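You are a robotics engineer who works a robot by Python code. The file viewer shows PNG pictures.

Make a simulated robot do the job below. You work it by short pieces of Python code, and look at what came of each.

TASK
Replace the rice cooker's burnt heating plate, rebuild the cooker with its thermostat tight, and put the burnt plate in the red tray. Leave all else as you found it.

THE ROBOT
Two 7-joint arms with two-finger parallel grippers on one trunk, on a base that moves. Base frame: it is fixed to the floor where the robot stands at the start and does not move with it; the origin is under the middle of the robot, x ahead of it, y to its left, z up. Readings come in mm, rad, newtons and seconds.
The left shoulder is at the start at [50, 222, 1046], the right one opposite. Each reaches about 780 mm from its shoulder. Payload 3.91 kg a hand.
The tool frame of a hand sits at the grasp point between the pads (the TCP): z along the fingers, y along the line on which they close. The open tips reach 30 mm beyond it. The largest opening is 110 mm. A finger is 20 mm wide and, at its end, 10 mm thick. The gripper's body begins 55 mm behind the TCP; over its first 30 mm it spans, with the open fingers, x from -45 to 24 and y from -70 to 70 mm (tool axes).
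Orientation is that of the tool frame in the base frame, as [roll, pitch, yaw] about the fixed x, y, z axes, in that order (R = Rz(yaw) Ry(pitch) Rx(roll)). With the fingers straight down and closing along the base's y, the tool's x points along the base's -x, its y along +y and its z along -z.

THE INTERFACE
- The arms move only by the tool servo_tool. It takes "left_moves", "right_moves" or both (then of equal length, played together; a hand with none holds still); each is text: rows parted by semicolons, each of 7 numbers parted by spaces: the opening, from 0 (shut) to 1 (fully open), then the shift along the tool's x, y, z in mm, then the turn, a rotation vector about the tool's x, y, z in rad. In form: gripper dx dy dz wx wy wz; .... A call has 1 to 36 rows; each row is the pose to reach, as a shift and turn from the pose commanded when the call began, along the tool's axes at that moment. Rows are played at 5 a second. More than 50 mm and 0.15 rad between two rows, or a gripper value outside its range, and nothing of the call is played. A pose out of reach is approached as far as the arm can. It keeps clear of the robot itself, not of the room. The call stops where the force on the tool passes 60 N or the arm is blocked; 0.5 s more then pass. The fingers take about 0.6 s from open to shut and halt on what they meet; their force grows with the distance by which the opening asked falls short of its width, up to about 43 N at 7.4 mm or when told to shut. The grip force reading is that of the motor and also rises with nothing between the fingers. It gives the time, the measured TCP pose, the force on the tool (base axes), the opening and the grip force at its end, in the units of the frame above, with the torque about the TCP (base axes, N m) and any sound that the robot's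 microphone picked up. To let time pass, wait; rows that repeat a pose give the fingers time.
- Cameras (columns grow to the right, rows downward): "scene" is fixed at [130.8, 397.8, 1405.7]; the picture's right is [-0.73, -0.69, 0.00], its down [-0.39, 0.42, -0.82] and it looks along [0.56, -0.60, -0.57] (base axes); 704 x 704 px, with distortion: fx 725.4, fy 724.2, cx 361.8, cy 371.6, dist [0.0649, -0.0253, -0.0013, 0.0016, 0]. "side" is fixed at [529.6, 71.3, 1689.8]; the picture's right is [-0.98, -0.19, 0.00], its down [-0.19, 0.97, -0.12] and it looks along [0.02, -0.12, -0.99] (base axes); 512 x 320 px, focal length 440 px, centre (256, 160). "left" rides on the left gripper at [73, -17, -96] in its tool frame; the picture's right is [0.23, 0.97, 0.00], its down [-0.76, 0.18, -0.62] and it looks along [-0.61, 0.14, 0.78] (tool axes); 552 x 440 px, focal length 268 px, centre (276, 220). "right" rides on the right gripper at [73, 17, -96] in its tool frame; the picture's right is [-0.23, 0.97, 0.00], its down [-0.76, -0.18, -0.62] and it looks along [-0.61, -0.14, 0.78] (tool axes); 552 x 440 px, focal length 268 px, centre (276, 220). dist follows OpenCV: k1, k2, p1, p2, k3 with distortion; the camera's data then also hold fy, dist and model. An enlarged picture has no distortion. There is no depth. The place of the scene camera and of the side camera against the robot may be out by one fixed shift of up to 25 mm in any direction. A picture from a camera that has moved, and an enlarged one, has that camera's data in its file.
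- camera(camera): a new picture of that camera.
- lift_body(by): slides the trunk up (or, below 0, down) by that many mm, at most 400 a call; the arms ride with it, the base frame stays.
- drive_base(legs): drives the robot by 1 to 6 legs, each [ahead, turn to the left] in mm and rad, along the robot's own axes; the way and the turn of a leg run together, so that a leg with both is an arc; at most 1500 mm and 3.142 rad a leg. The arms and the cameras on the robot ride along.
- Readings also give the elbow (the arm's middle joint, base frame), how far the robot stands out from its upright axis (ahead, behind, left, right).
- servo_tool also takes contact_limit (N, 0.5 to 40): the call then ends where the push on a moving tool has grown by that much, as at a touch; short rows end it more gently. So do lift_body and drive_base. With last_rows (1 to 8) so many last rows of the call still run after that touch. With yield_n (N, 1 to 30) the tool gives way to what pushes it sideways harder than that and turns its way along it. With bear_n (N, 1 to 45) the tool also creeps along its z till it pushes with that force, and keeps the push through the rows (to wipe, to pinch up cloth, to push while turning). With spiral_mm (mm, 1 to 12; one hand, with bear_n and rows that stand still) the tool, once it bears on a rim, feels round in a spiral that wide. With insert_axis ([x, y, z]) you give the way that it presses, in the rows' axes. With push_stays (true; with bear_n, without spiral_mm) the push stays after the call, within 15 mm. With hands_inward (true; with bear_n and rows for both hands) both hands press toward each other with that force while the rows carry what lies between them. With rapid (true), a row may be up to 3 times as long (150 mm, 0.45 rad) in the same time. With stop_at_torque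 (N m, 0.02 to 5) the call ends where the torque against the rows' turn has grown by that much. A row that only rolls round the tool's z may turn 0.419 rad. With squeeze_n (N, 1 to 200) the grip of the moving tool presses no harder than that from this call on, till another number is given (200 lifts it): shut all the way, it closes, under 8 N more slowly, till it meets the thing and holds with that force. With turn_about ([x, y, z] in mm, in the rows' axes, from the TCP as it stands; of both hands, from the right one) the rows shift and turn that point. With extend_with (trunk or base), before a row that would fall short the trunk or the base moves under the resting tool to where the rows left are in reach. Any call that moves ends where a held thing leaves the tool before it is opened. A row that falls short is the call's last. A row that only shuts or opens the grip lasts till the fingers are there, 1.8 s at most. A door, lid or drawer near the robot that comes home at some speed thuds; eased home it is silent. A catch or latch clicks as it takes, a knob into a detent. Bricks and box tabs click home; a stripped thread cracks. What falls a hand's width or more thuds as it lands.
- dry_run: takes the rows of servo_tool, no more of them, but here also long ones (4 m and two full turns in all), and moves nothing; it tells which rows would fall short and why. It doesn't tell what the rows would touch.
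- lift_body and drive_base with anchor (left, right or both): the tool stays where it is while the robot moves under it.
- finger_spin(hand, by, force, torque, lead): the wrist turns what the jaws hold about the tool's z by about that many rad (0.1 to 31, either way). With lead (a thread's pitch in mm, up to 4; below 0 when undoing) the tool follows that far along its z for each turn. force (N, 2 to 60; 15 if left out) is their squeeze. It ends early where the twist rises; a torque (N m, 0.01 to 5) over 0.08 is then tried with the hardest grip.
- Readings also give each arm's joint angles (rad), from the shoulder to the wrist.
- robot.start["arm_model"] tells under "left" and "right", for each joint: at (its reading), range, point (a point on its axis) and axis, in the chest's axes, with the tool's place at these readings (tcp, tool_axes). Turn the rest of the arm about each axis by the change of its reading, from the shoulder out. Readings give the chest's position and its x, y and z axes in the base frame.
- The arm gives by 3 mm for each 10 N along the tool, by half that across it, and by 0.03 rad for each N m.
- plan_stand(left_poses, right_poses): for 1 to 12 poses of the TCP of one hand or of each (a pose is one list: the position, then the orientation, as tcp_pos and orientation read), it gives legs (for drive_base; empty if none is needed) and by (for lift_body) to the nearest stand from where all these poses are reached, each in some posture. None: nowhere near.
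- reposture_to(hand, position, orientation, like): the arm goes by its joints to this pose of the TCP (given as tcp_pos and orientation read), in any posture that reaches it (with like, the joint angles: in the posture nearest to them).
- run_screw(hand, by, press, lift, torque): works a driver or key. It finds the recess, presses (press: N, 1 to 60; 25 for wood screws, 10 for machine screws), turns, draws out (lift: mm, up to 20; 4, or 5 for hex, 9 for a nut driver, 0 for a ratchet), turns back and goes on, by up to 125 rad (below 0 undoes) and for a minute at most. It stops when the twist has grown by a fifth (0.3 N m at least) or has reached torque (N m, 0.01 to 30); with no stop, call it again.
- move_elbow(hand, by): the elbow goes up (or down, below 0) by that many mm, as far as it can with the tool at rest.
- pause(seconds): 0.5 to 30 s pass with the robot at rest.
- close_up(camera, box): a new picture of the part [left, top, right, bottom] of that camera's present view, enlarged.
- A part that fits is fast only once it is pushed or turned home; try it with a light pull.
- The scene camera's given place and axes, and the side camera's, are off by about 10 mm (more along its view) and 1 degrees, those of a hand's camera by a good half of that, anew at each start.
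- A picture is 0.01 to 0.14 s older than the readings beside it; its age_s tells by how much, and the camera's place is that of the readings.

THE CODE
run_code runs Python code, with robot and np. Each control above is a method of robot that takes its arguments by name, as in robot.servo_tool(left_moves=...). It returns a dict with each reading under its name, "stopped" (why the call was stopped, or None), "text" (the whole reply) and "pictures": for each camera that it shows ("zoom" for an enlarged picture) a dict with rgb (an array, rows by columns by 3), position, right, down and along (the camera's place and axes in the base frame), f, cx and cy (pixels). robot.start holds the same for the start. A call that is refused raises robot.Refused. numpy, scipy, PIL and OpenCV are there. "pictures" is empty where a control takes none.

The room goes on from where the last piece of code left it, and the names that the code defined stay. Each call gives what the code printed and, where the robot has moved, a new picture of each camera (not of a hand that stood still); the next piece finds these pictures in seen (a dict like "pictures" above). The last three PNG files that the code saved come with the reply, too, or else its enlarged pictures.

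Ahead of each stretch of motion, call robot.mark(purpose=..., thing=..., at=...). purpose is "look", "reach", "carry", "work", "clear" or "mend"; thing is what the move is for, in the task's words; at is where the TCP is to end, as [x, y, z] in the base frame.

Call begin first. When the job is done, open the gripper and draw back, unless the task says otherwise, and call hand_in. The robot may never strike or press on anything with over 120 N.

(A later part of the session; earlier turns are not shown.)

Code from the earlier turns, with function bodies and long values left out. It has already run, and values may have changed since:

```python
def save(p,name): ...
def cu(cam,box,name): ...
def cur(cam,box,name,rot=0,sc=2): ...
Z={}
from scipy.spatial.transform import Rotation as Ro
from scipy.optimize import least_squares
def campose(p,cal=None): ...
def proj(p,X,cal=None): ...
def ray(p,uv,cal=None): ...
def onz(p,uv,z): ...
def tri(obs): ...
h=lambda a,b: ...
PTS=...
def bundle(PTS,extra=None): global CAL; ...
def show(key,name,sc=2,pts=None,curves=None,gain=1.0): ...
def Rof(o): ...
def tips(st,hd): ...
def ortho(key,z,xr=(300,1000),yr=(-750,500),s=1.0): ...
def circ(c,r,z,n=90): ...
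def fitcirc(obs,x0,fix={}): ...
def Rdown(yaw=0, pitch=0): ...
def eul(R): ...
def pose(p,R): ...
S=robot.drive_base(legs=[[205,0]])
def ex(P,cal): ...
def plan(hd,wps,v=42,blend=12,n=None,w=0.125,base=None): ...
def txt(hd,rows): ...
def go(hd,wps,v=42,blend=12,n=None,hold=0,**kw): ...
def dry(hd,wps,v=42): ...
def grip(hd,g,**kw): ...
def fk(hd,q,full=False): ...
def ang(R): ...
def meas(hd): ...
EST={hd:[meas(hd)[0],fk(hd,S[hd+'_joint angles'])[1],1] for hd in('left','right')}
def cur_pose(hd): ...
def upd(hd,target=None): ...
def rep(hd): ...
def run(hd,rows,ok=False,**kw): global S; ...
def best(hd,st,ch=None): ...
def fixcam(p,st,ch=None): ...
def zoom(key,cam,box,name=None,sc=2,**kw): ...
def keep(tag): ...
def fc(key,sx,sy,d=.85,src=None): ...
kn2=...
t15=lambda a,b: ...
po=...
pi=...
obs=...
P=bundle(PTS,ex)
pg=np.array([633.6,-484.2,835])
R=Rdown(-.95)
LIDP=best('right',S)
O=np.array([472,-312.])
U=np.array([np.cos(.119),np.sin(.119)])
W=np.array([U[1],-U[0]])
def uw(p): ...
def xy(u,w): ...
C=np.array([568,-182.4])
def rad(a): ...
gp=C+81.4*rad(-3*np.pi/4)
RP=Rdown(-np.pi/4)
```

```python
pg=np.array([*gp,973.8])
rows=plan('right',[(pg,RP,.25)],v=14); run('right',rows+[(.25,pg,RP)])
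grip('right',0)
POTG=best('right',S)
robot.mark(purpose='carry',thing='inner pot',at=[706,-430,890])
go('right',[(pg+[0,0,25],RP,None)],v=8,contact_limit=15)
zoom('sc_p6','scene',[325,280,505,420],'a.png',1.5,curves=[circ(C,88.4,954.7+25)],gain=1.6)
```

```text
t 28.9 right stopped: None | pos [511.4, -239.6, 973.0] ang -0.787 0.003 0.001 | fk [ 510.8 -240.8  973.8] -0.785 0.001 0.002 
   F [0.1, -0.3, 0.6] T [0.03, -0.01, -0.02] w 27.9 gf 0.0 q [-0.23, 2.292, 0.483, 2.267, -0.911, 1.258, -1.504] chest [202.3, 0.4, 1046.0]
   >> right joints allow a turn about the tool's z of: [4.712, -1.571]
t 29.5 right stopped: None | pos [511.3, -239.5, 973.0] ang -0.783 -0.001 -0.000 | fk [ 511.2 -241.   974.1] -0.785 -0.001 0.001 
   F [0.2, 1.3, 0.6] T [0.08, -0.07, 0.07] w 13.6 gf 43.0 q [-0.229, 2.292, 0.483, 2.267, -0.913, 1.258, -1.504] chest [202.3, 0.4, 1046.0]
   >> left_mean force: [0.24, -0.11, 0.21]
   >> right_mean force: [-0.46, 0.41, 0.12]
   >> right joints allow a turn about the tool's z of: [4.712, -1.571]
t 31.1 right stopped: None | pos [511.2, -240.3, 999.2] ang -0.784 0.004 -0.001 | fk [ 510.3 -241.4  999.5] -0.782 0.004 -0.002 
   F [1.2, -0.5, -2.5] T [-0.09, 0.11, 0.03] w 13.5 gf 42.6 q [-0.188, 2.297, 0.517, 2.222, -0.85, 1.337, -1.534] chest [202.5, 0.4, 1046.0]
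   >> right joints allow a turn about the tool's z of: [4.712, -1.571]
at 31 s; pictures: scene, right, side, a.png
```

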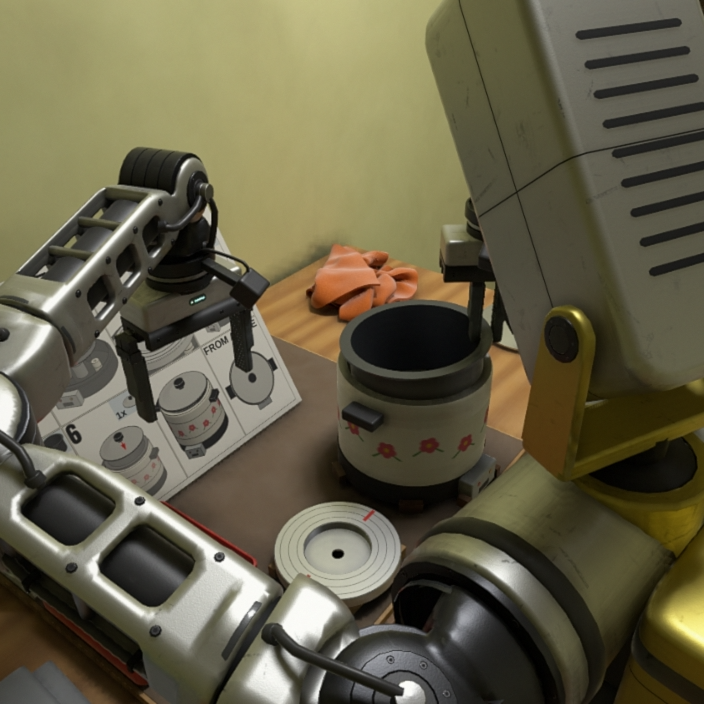

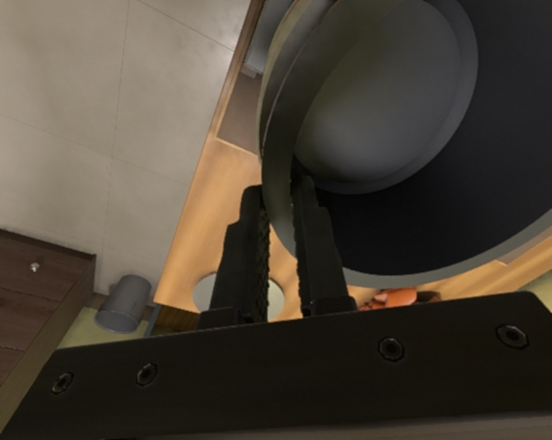

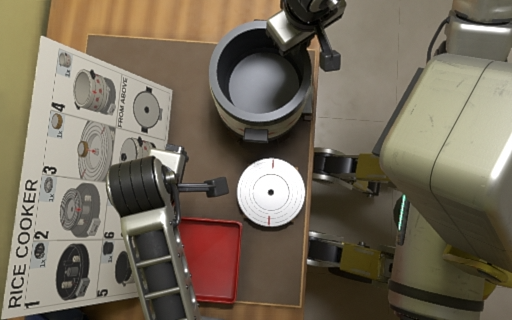

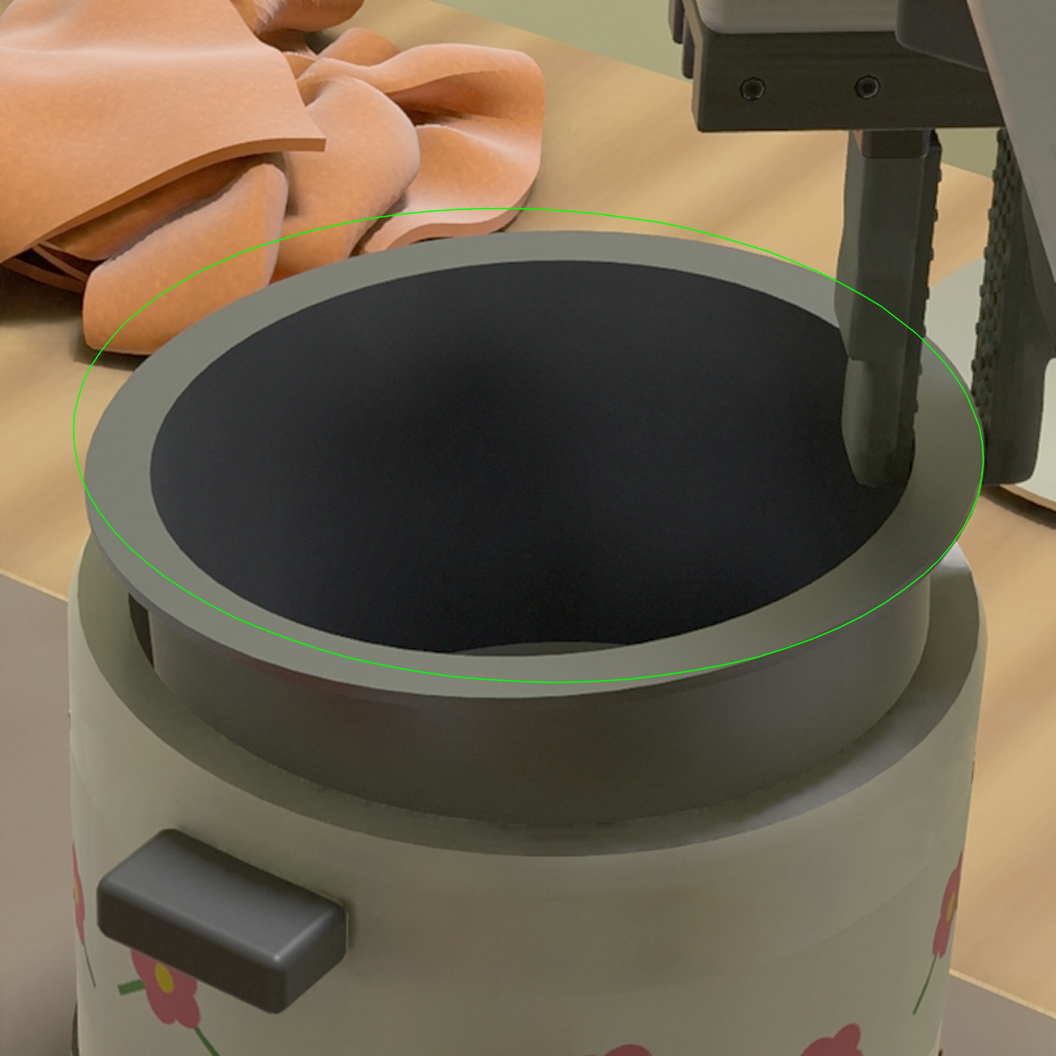

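```python
def fit3d(obs,c0,n0=(0,0)):
    # obs: (key,uv,radius); returns centre, tilt rotvec (x,y)
    def f(x):
        n=Ro.from_rotvec([x[3],x[4],0]).apply([0,0,1]); r=[]
        for k,uv,R in obs:
            o,d=ray(Z[k],uv); X=o+d*((x[:3]-o)@n)/(d@n); r.append(np.linalg.norm(X-x[:3])-R)
        return r
    s=least_squares(f,[*c0,*n0],x_scale=[1,1,1,.01,.01]); return s.x[:3],np.degrees(s.x[3:]),round(float(np.sqrt(2*s.cost/len(obs))),2)
keep('6')
o6=[('sc_p6',t15(*u),88.4) for u in [(84,480),(560,231),(983,455),(510,698),(200,632),(200,320)]]+[('sc_p6',t15(*u),75) for u in [(149,472),(560,260),(490,657)]]+[('right6',u,88.4) for u in[(262,160),(390,288),(548,222),(275,232)]]+[('right6',u,75) for u in[(291,160),(395,276),(548,205)]]
print(fit3d(o6,[568,-182,975]))
S=robot.pause(seconds=1.5); rep('right')
zoom('sc_p7','scene',[325,280,505,420],'a.png',1.5,curves=[circ(C,88.4,954.7+25)],gain=1.6)
zoom('sc_p8','scene',[320,300,540,520],'b.png',1)
```

```text
(array([ 571.2, -188.4,  970.7]), array([-3. ,  4.4]), 1.11)
t 32.6 right stopped: None | pos [511.2, -240.3, 999.2] ang -0.784 0.004 -0.001 | fk [ 510.3 -241.4  999.5] -0.784 0.004 -0.002 
   F [0.4, 1.3, -2.5] T [-0.08, 0.09, 0.01] w 13.5 gf 43.6 q [-0.188, 2.297, 0.517, 2.222, -0.85, 1.337, -1.532] chest [202.5, 0.4, 1046.0]
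   >> left_mean force: [0.05, -0.1, 0.21]
   >> right_mean force: [0.34, 1.03, -2.54]
at 33 s; pictures: scene, side, a.png, b.png
```

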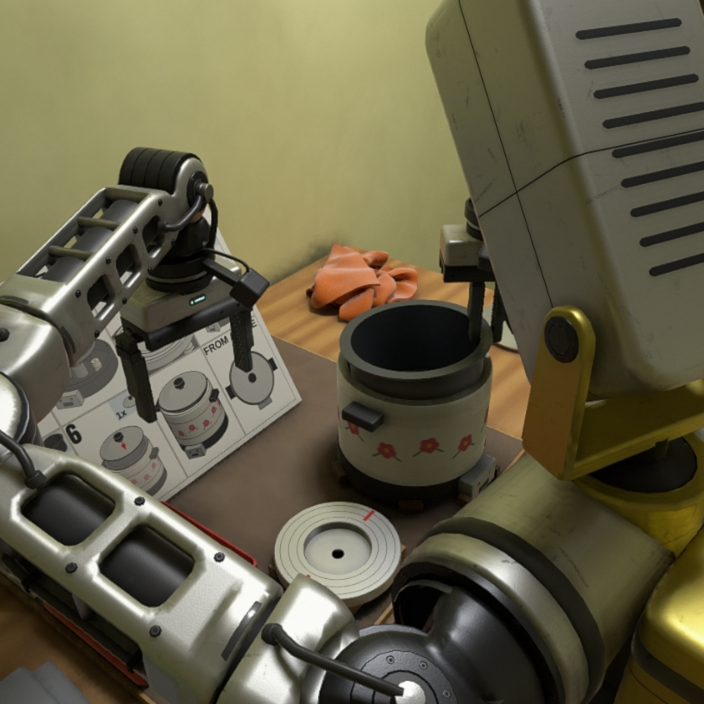

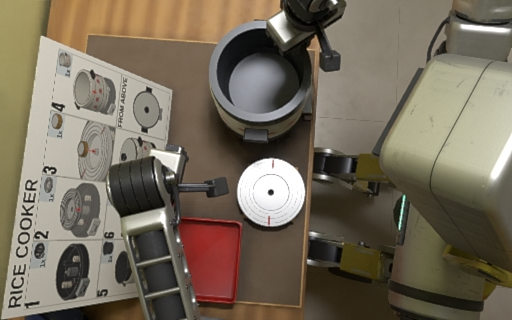

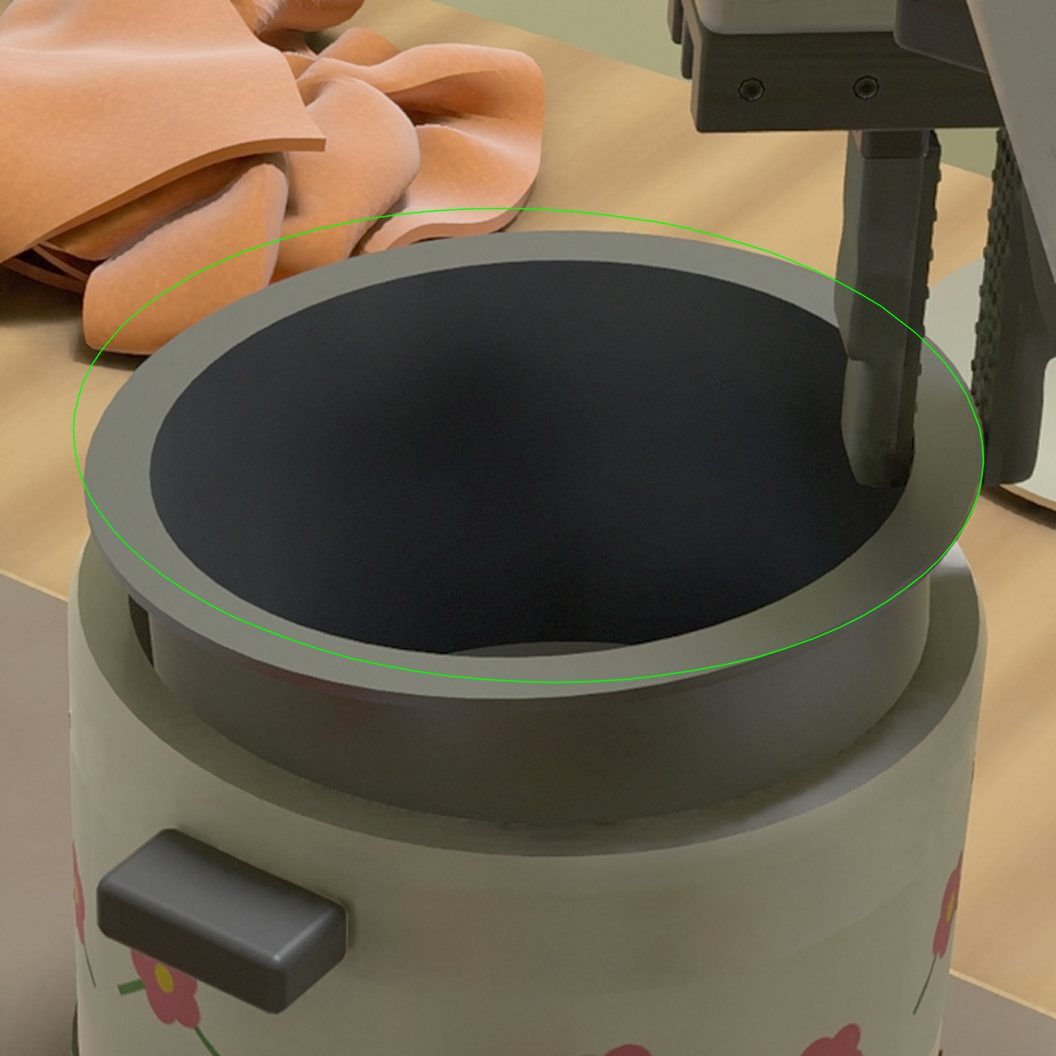

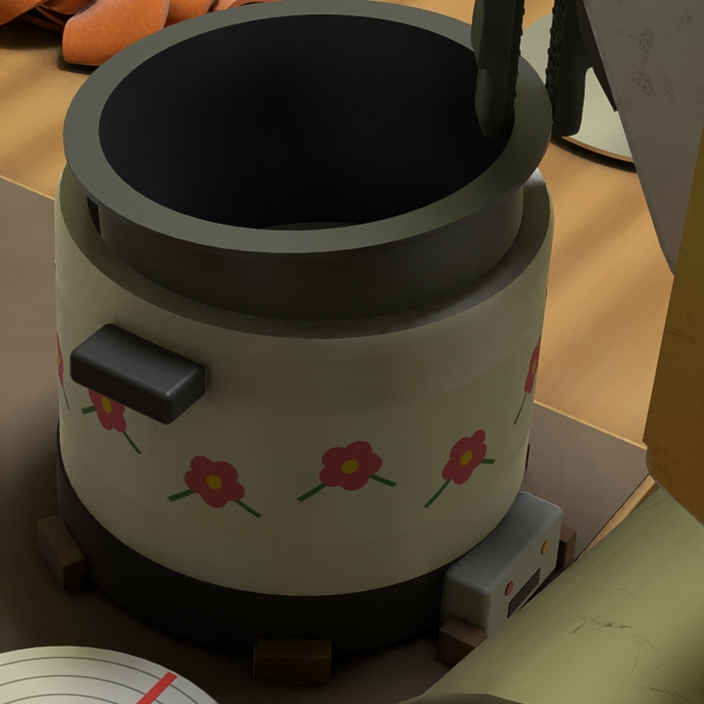

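```python
ax=np.array([.707,-.707,0])
def potpose(pinch,t,R0=RP):
    a=R0[:,0]*-1
    R=Ro.from_rotvec(a*t).as_matrix()@R0
    return np.array(pinch)-R[:,2]*20,R
print(RP[:,0]*-1)
p,R=potpose([*gp,985],.14)
go('right',[(p,R,None)],n=5,hold=2)
zoom('sc_p7','scene',[325,280,505,420],'a.png',1.5,curves=[circ(C,88.4,986)],gain=1.6)
zoom('r_p7','right',[0,0,552,440],'b.png',2,curves=[circ(C,88.4,986),circ(C,75,986)],gain=1.6)
```

```text
[ 0.7 -0.7 -0. ]
t 34.1 right stopped: None | pos [507.6, -241.9, 1004.7] ang -0.776 -0.100 0.099 | fk [ 507.  -243.1 1004.5] -0.777 -0.100 0.099 
   F [-0.5, -0.8, -2.9] T [-0.15, 0.15, 0.0] w 13.3 gf 43.5 q [-0.08, 2.162, 0.476, 2.285, -0.902, 1.299, -1.52] chest [202.4, 0.3, 1046.0]
   >> left_mean force: [0.08, 0.24, 0.36]
   >> right_mean force: [0.24, 0.49, -2.51]
   >> right joints allow a turn about the tool's z of: [4.887, -1.571]
at 34 s; pictures: scene, right, side, a.png, b.png
```

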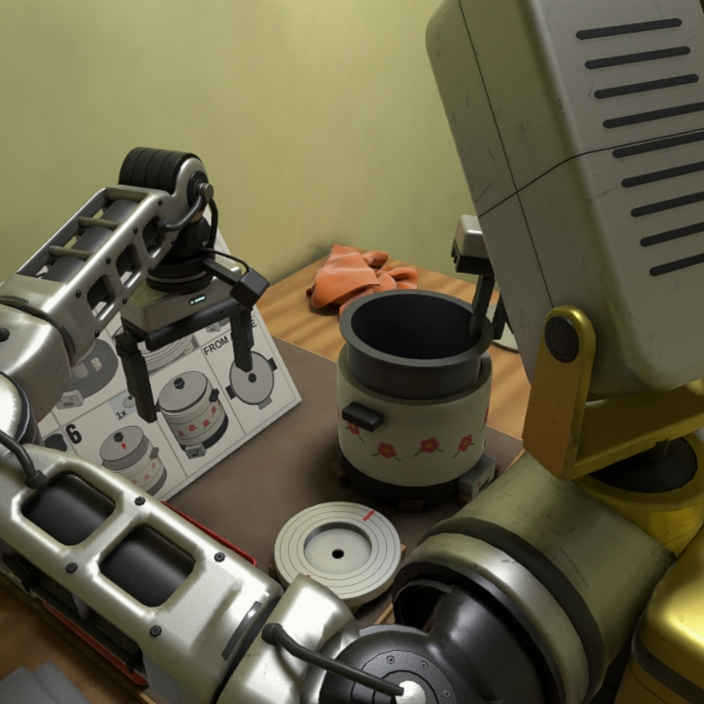

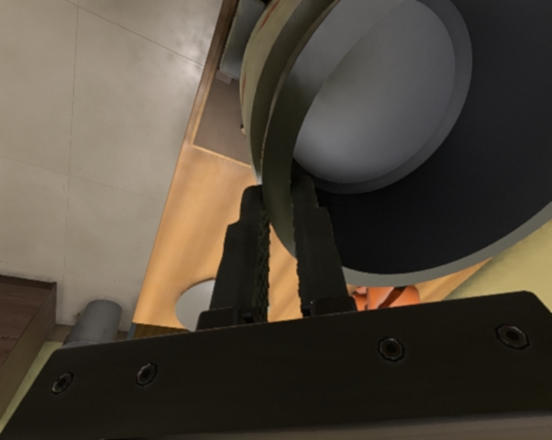

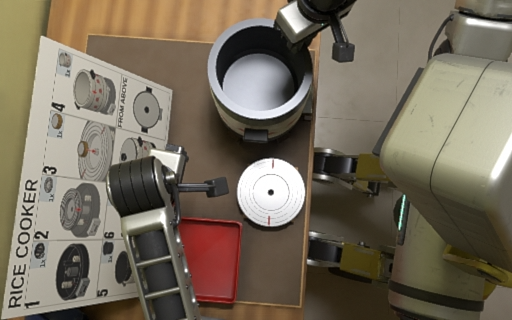

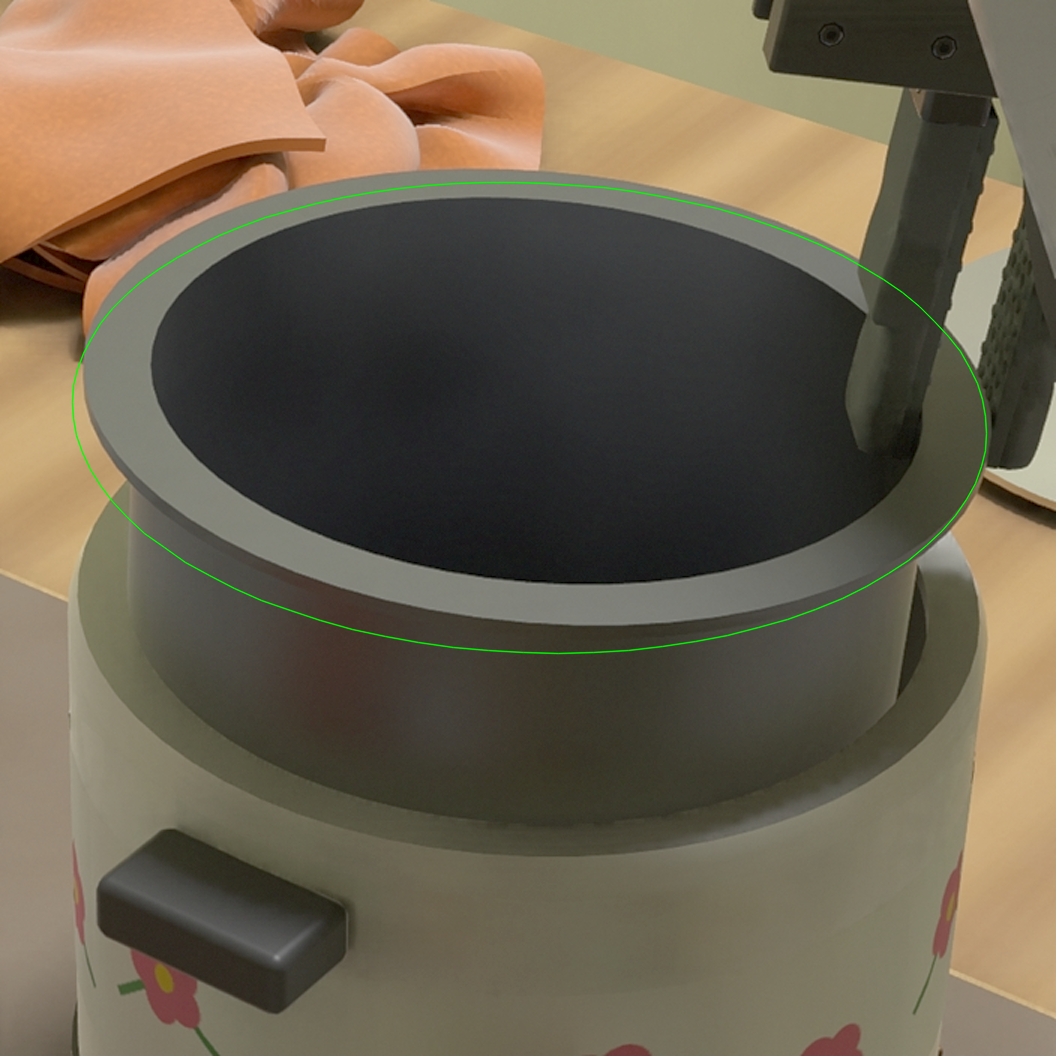

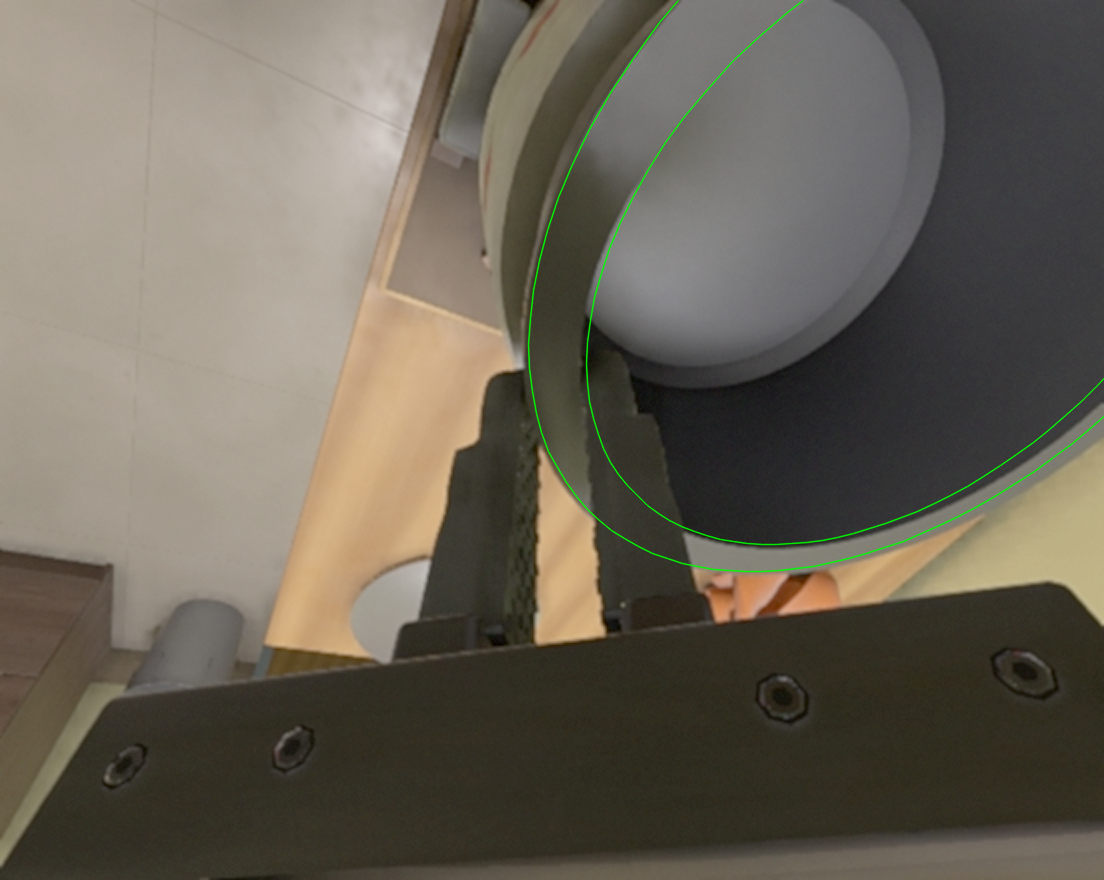

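```python
TP=.085
pc=xy(284,97); pp=pc+81.4*rad(-3*np.pi/4); print(pc,pp)
w=lambda x,y,z:(*potpose([x,y,z],TP),None)
robot.mark(purpose='carry',thing='inner pot',at=[float(pp[0]),float(pp[1]),889])
rows=plan('right',[w(*gp,1000),w(*gp,1066),w(*(gp+(pp-gp)*.72),1060),w(*pp,1000),w(*pp,880)],v=26,blend=9)
print(len(rows)); 
run('right',rows)
zoom('sc_p9','scene',[300,200,520,400],'a.png',1.5,curves=[circ(pc,88.4,881)],gain=1.6)
```

```text
[ 765.5 -374.6] [ 707.9 -432.2]
22
t 38.9 right stopped: None | pos [706.8, -432.9, 907.2] ang -0.785 -0.073 0.066 | fk [ 706.5 -435.3  906. ] -0.787 -0.071 0.064 
   F [-1.3, -0.3, 13.6] T [-0.01, 0.21, 0.0] w 13.2 gf 42.3 q [-0.853, 2.26, 0.499, 1.26, -0.929, 1.223, -2.316] chest [201.2, 0.5, 1045.0]
   >> right joints allow a turn about the tool's z of: [5.585, -0.698]
at 39 s; pictures: scene, right, side, a.png
```

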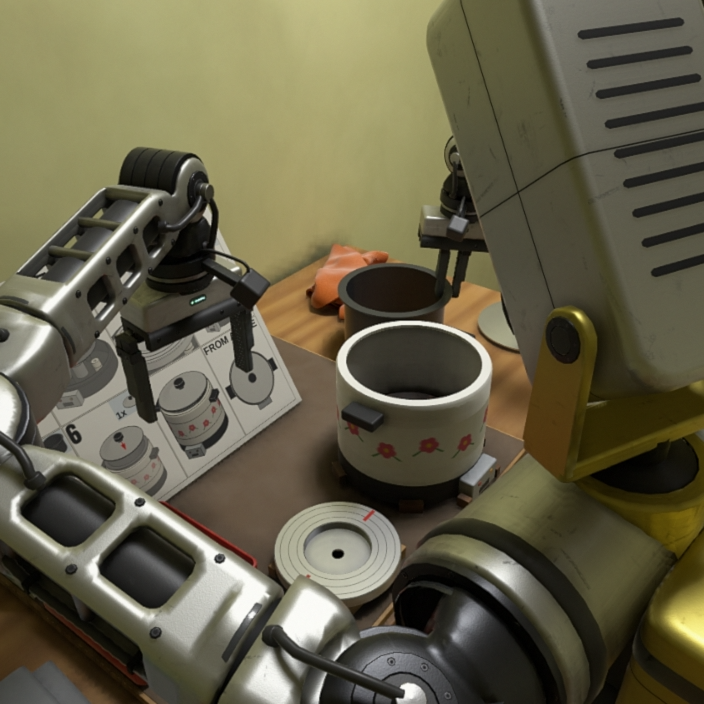

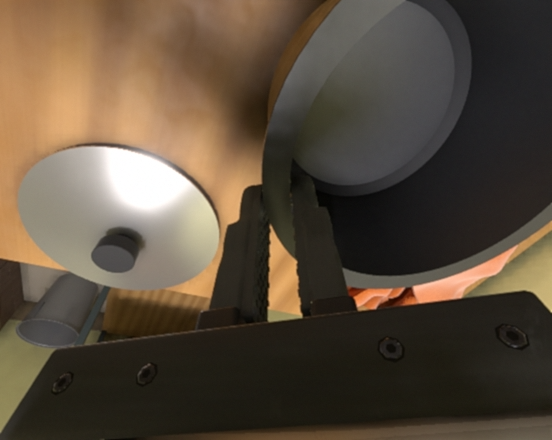

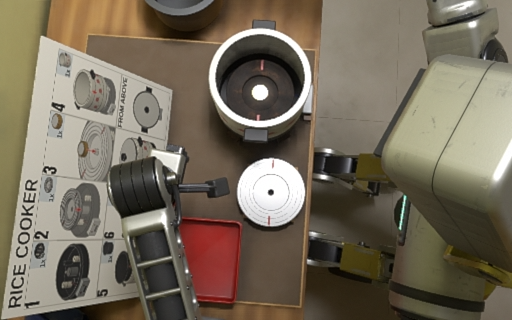

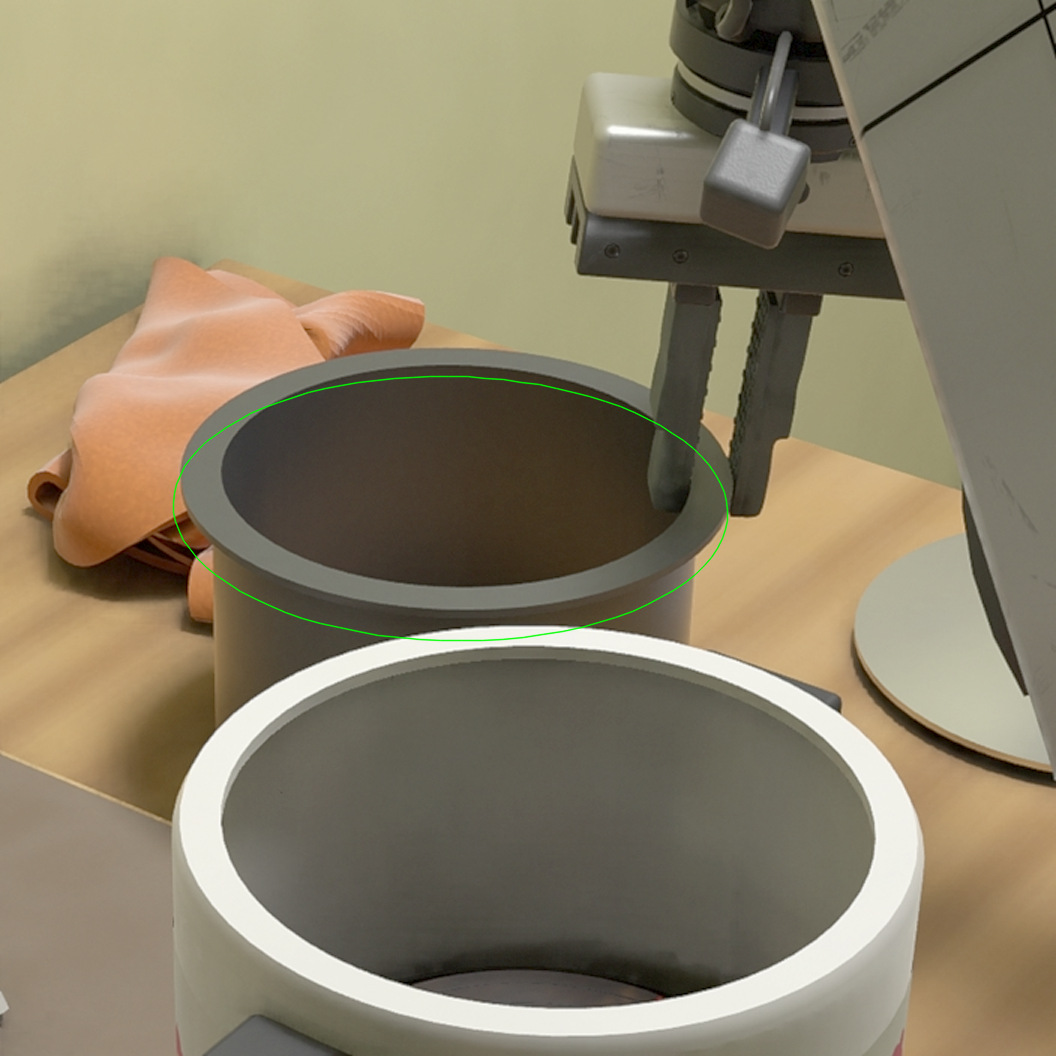

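```python
keep('9')
zoom('sd_p9','side',[130,0,240,60],'a.png',curves=[circ(pc,69,777),circ(pc,77,785)],gain=1.8)
zoom('sd_c9','side',[200,50,320,130],'b.png',gain=1.5)
o9=[('sc_p9',t15(*u),88.4) for u in [(181,475),(445,348),(731,490),(460,610)]]+[('sc_p9',t15(*u),75) for u in [(220,470),(445,365),(465,587)]]+[('right9',u,88.4) for u in[(262,160),(390,288),(548,215),(275,232)]]+[('right9',u,75) for u in[(291,160),(395,276),(548,197)]]
print(fit3d(o9,[765,-375,890]))
zoom('r_p9','right',[200,0,552,320],'c.png',gain=1.8)
```

```text
(array([ 756.9, -365.5,  897.6]), array([-4.6,  5.8]), 1.56)
at 39 s; pictures: a.png, b.png, c.png
```

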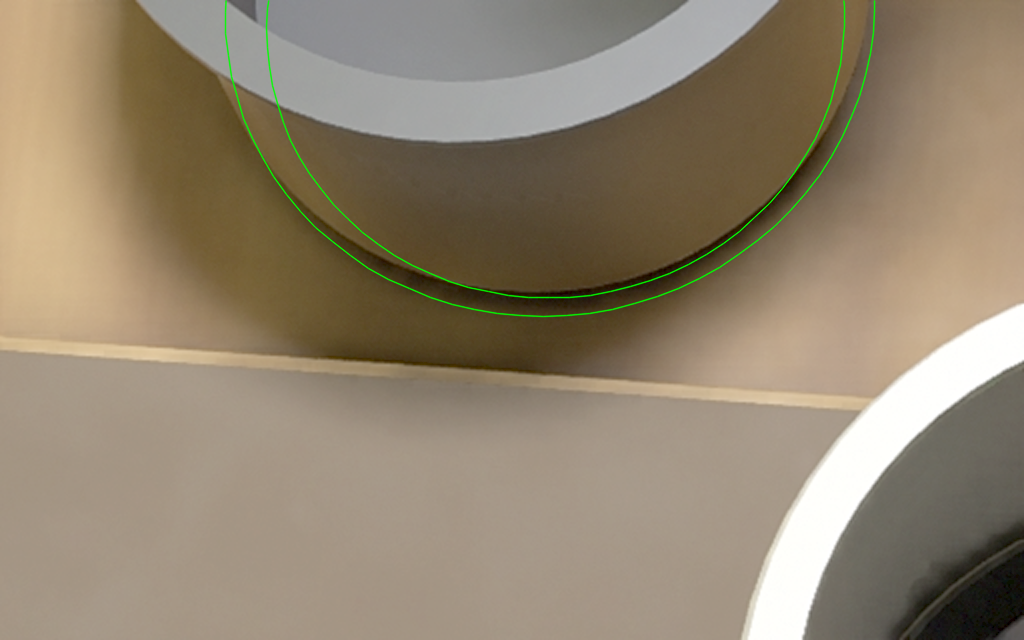

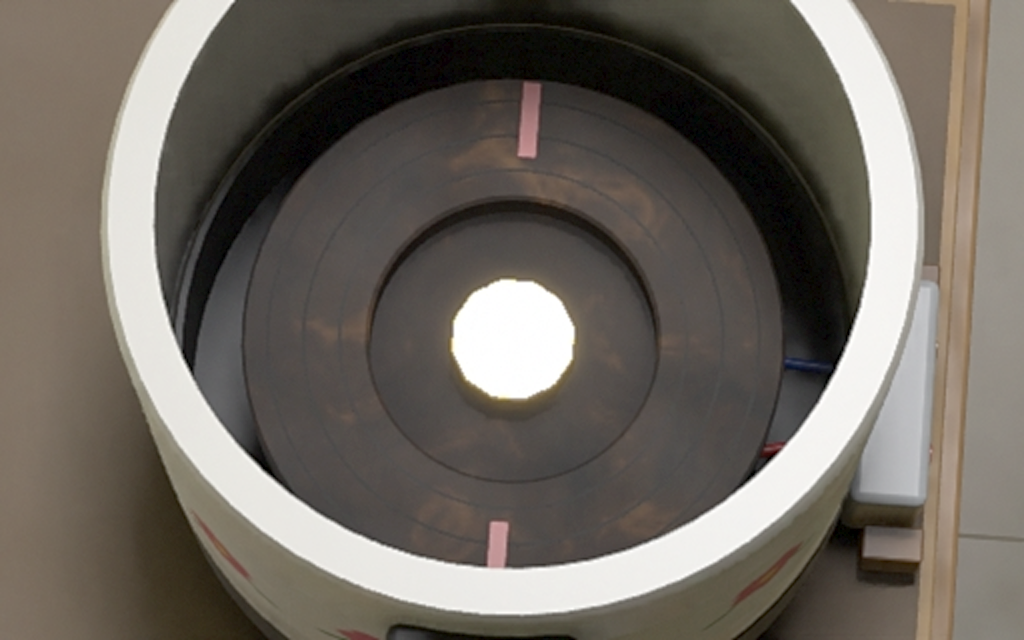

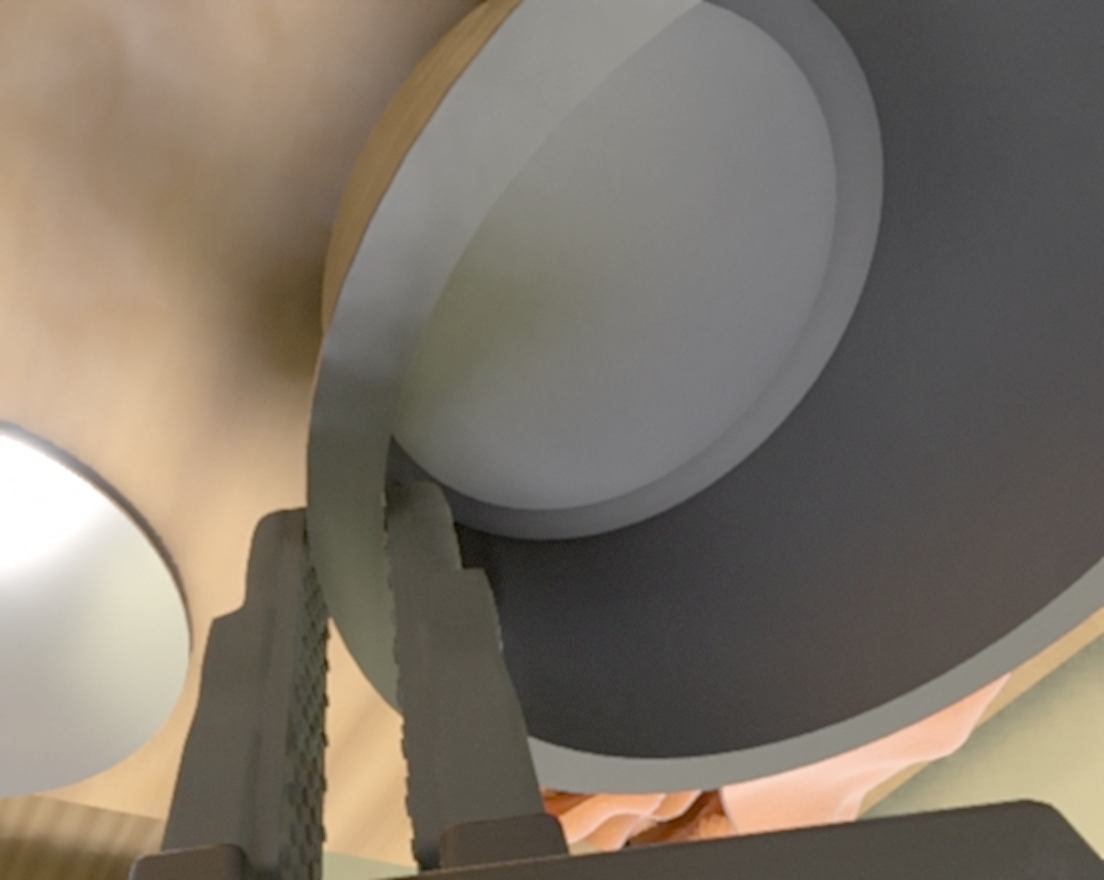

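```python
si=[('sc_p9',t15(*u)) for u in [(221,820),(545,645),(876,840),(560,1008)]]+[('sd_c9',h(*u)) for u in [(155,222),(871,222),(513,568),(235,0),(793,0),(270,473),(765,467)]]
print('shell top inner',fitcirc(si,[567,-183,942,80]))
bp=[('sd_c9',h(*u)) for u in [(243,338),(784,338),(515,78),(320,160),(710,160)]]+[('sc_p9',t15(*u)) for u in [(410,991),(530,969),(660,995)]]
print('burnt plate',fitcirc(bp,[567,-183,842,69]))
pl=[('l_plate',h(*u)) for u in [(137,410),(560,832),(905,500),(480,77),(260,700),(780,770)]]+[('sc_plate',u) for u in [(62,310),(345,98),(620,300),(340,529)]]+[('sd_plate',h(*u)) for u in [(501,195),(630,68),(620,325)]]
print('new plate',fitcirc(pl,[508,7,820,69]))
EST['right']=[rows[-1][1].copy(),rows[-1][2].copy(),2]
POTP=(rows[-1][1]+[0,0,6],rows[-1][2])
robot.mark(purpose='clear',thing='inner pot',at=[706,-434,950])
run('right',[(0,POTP[0]-[0,0,1],POTP[1]),(.25,POTP[0],POTP[1]),(.25,POTP[0],POTP[1])])
POTP2=best('right',S)
zoom('sc_p10','scene',[300,200,520,400],'a.png',1.5,curves=[circ(pc,88.4,888)],gain=1.6)
```

```text
shell top inner (array([ 568.3, -183.8,  941.8,   80. ]), 0.28)
burnt plate (array([ 568. , -184.2,  844.7,   67.2]), 0.73)
new plate (array([508.6,   6.7, 819.4,  68.1]), 0.48)
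t 39.7 right stopped: None | pos [705.0, -434.3, 906.2] ang -0.787 -0.061 0.065 | fk [ 705.7 -435.5  905.4] -0.788 -0.059 0.065 
   F [0.7, -0.2, -0.3] T [0.0, 0.03, -0.04] w 27.1 gf 0.0 q [-0.859, 2.265, 0.499, 1.251, -0.922, 1.234, -2.32] chest [202.0, 0.3, 1046.6]
   >> right joints allow a turn about the tool's z of: [5.585, -0.698]
at 40 s; pictures: scene, right, side, a.png
```

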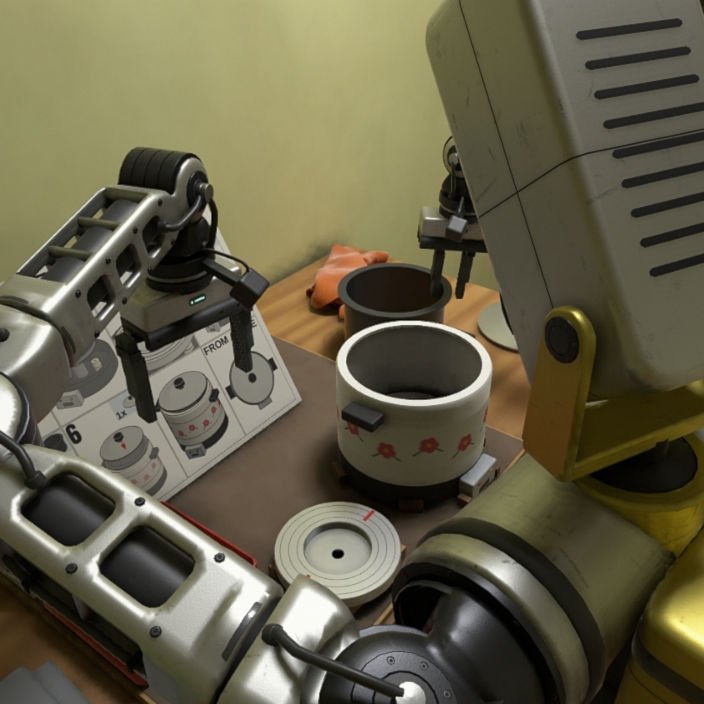

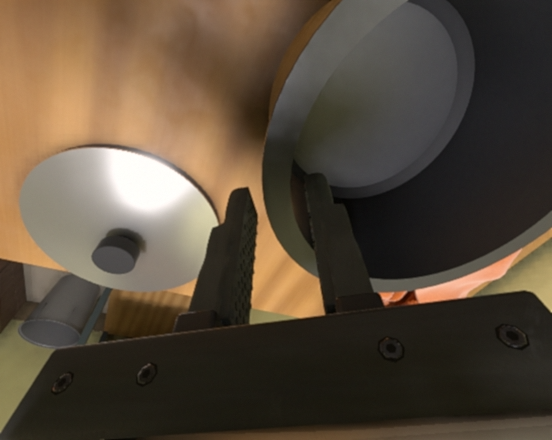

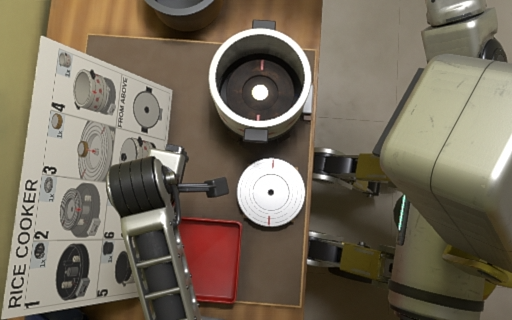

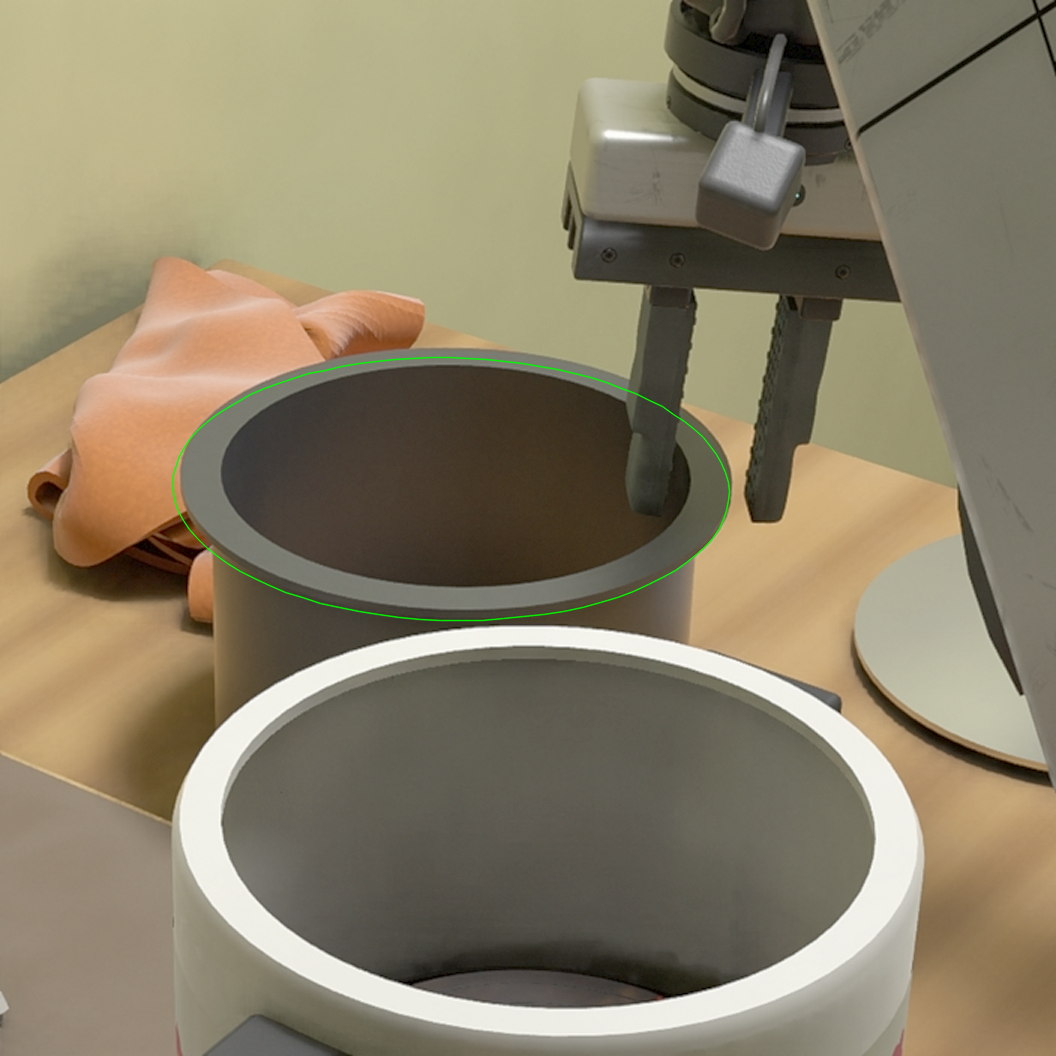

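```python
keep('10')
CS=np.array([567.6,-183.5]); gs=CS+86.4*rad(-3*np.pi/4)
robot.mark(purpose='reach',thing='cooker shell',at=[float(gs[0]),float(gs[1]),937])
go('right',[([704,-436,950],None,None),([590,-330,1000],RP,.3),([*gs,1003],RP,None),([*gs,937],None,None)],v=36,blend=10)
zoom('r_s11','right',[200,0,552,320],'a.png',curves=[circ(CS,80,941.8),circ(CS,93,935),circ([568,-183.5],68,843)],gain=1.5)
```

```text
t 42.8 right stopped: None | pos [506.8, -244.3, 936.4] ang -0.792 -0.002 -0.004 | fk [ 506.4 -245.3  936.8] -0.790 -0.001 -0.006 
   F [-0.3, 0.1, 0.4] T [0.0, -0.02, -0.03] w 32.8 gf 0.0 q [-0.295, 2.264, 0.436, 2.335, -1.035, 1.175, -1.44] chest [202.1, 0.3, 1046.8]
   >> right joints allow a turn about the tool's z of: [4.538, -1.571]
at 43 s; pictures: scene, right, side, a.png
```

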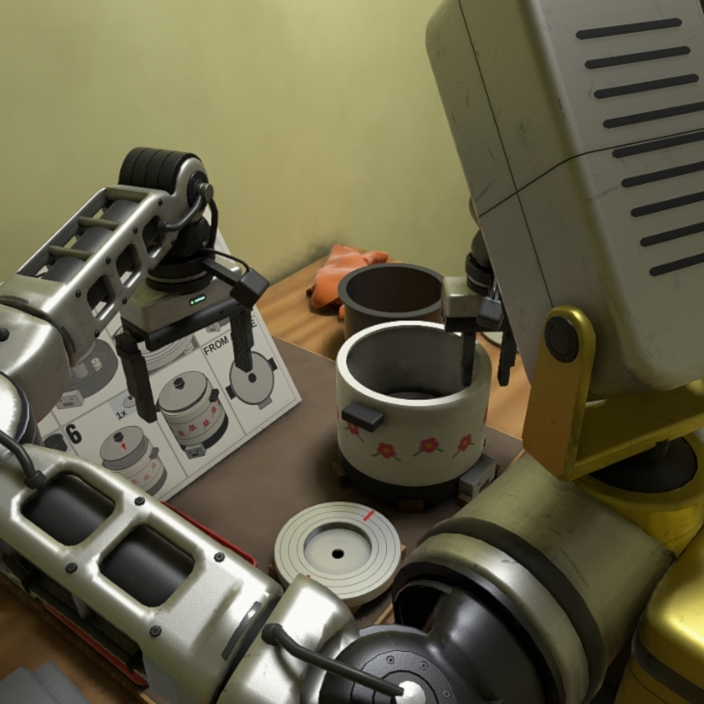

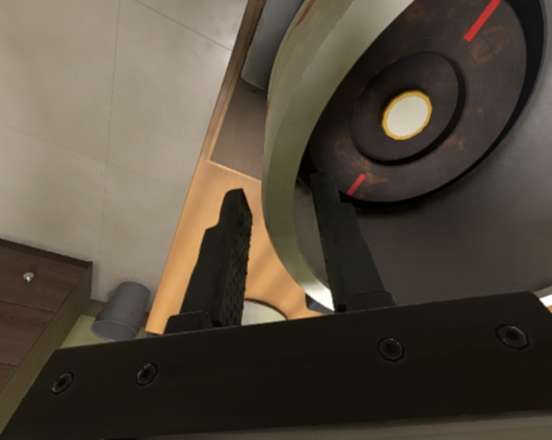

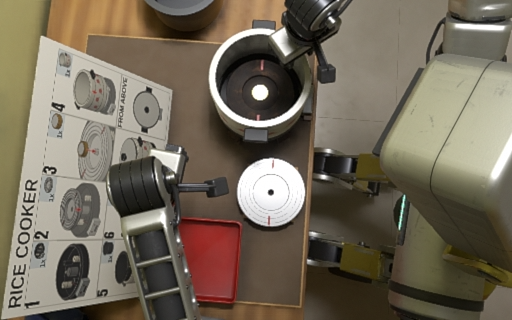

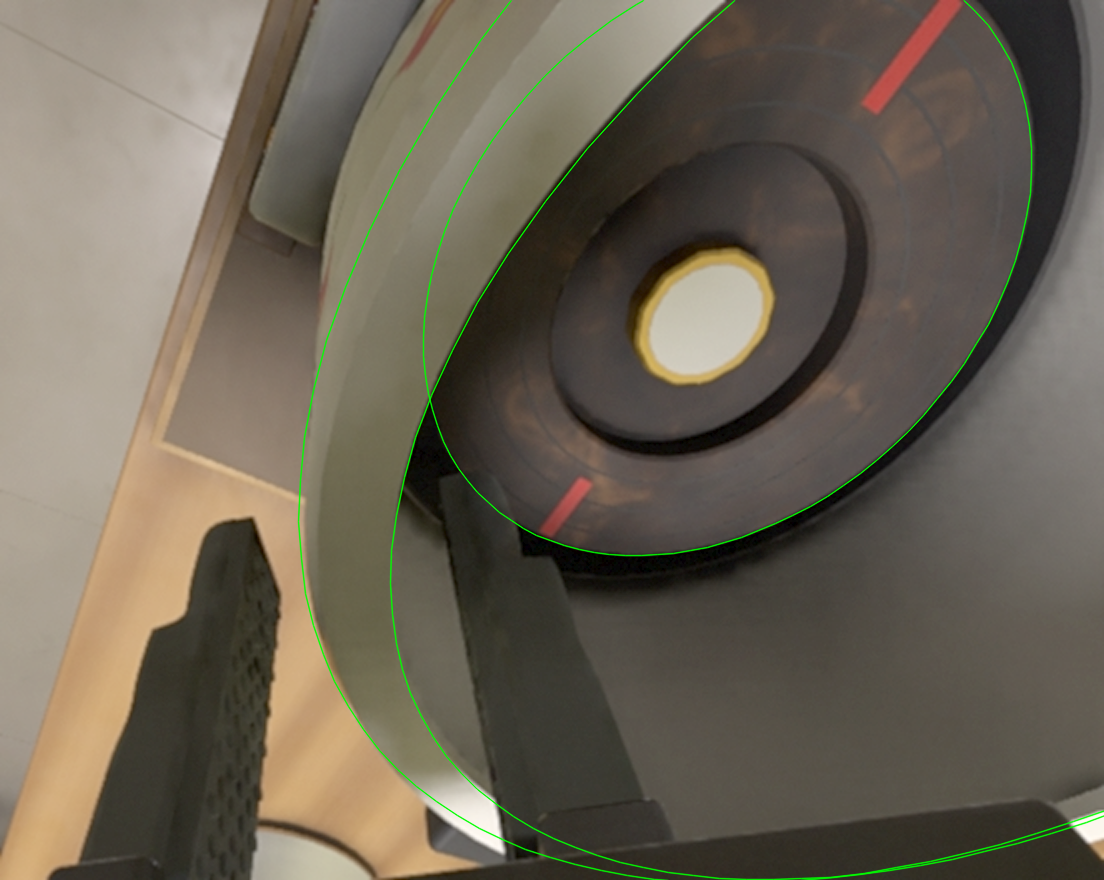

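```python
pg=np.array([*gs,937])
run('right',[(.2,pg,RP),(0,pg,RP),(0,pg,RP)])
SHG=best('right',S)
zoom('sc_s12a','scene',[320,300,540,520],'b.png',1)
robot.mark(purpose='carry',thing='cooker shell',at=[511,-468,890])
go('right',[(pg+[0,0,48],RP,None)],v=6,contact_limit=20)
zoom('sc_s12','scene',[320,280,540,520],'a.png',1.5,curves=[circ(CS,80,941.8+48),circ(CS,93.3,824+48)],gain=1.6)
```

```text
t 43.7 right stopped: None | pos [506.8, -244.5, 936.3] ang -0.776 0.004 -0.001 | fk [ 506.3 -245.4  936.5] -0.778 0.006 0.000 
   F [-0.8, 0.9, 0.4] T [-0.06, 0.03, 0.17] w 12.0 gf 42.8 q [-0.3, 2.258, 0.438, 2.33, -1.03, 1.18, -1.459] chest [202.1, 0.2, 1046.8]
   >> left_mean force: [0.37, 0.03, 0.33]
   >> right_mean force: [-1.04, 0.39, 0.1]
   >> right joints allow a turn about the tool's z of: [4.538, -1.571]
t 46.5 right stopped: None | pos [506.4, -246.8, 983.9] ang -0.789 -0.005 0.003 | fk [ 506.1 -247.2  985.3] -0.790 -0.006 0.004 
   F [-0.3, -0.2, -3.8] T [-0.22, 0.22, 0.02] w 11.9 gf 42.9 q [-0.188, 2.246, 0.492, 2.267, -0.909, 1.319, -1.504] chest [202.2, 0.1, 1046.8]
   >> right joints allow a turn about the tool's z of: [4.712, -1.571]
at 46 s; pictures: scene, right, side, b.png, a.png
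```

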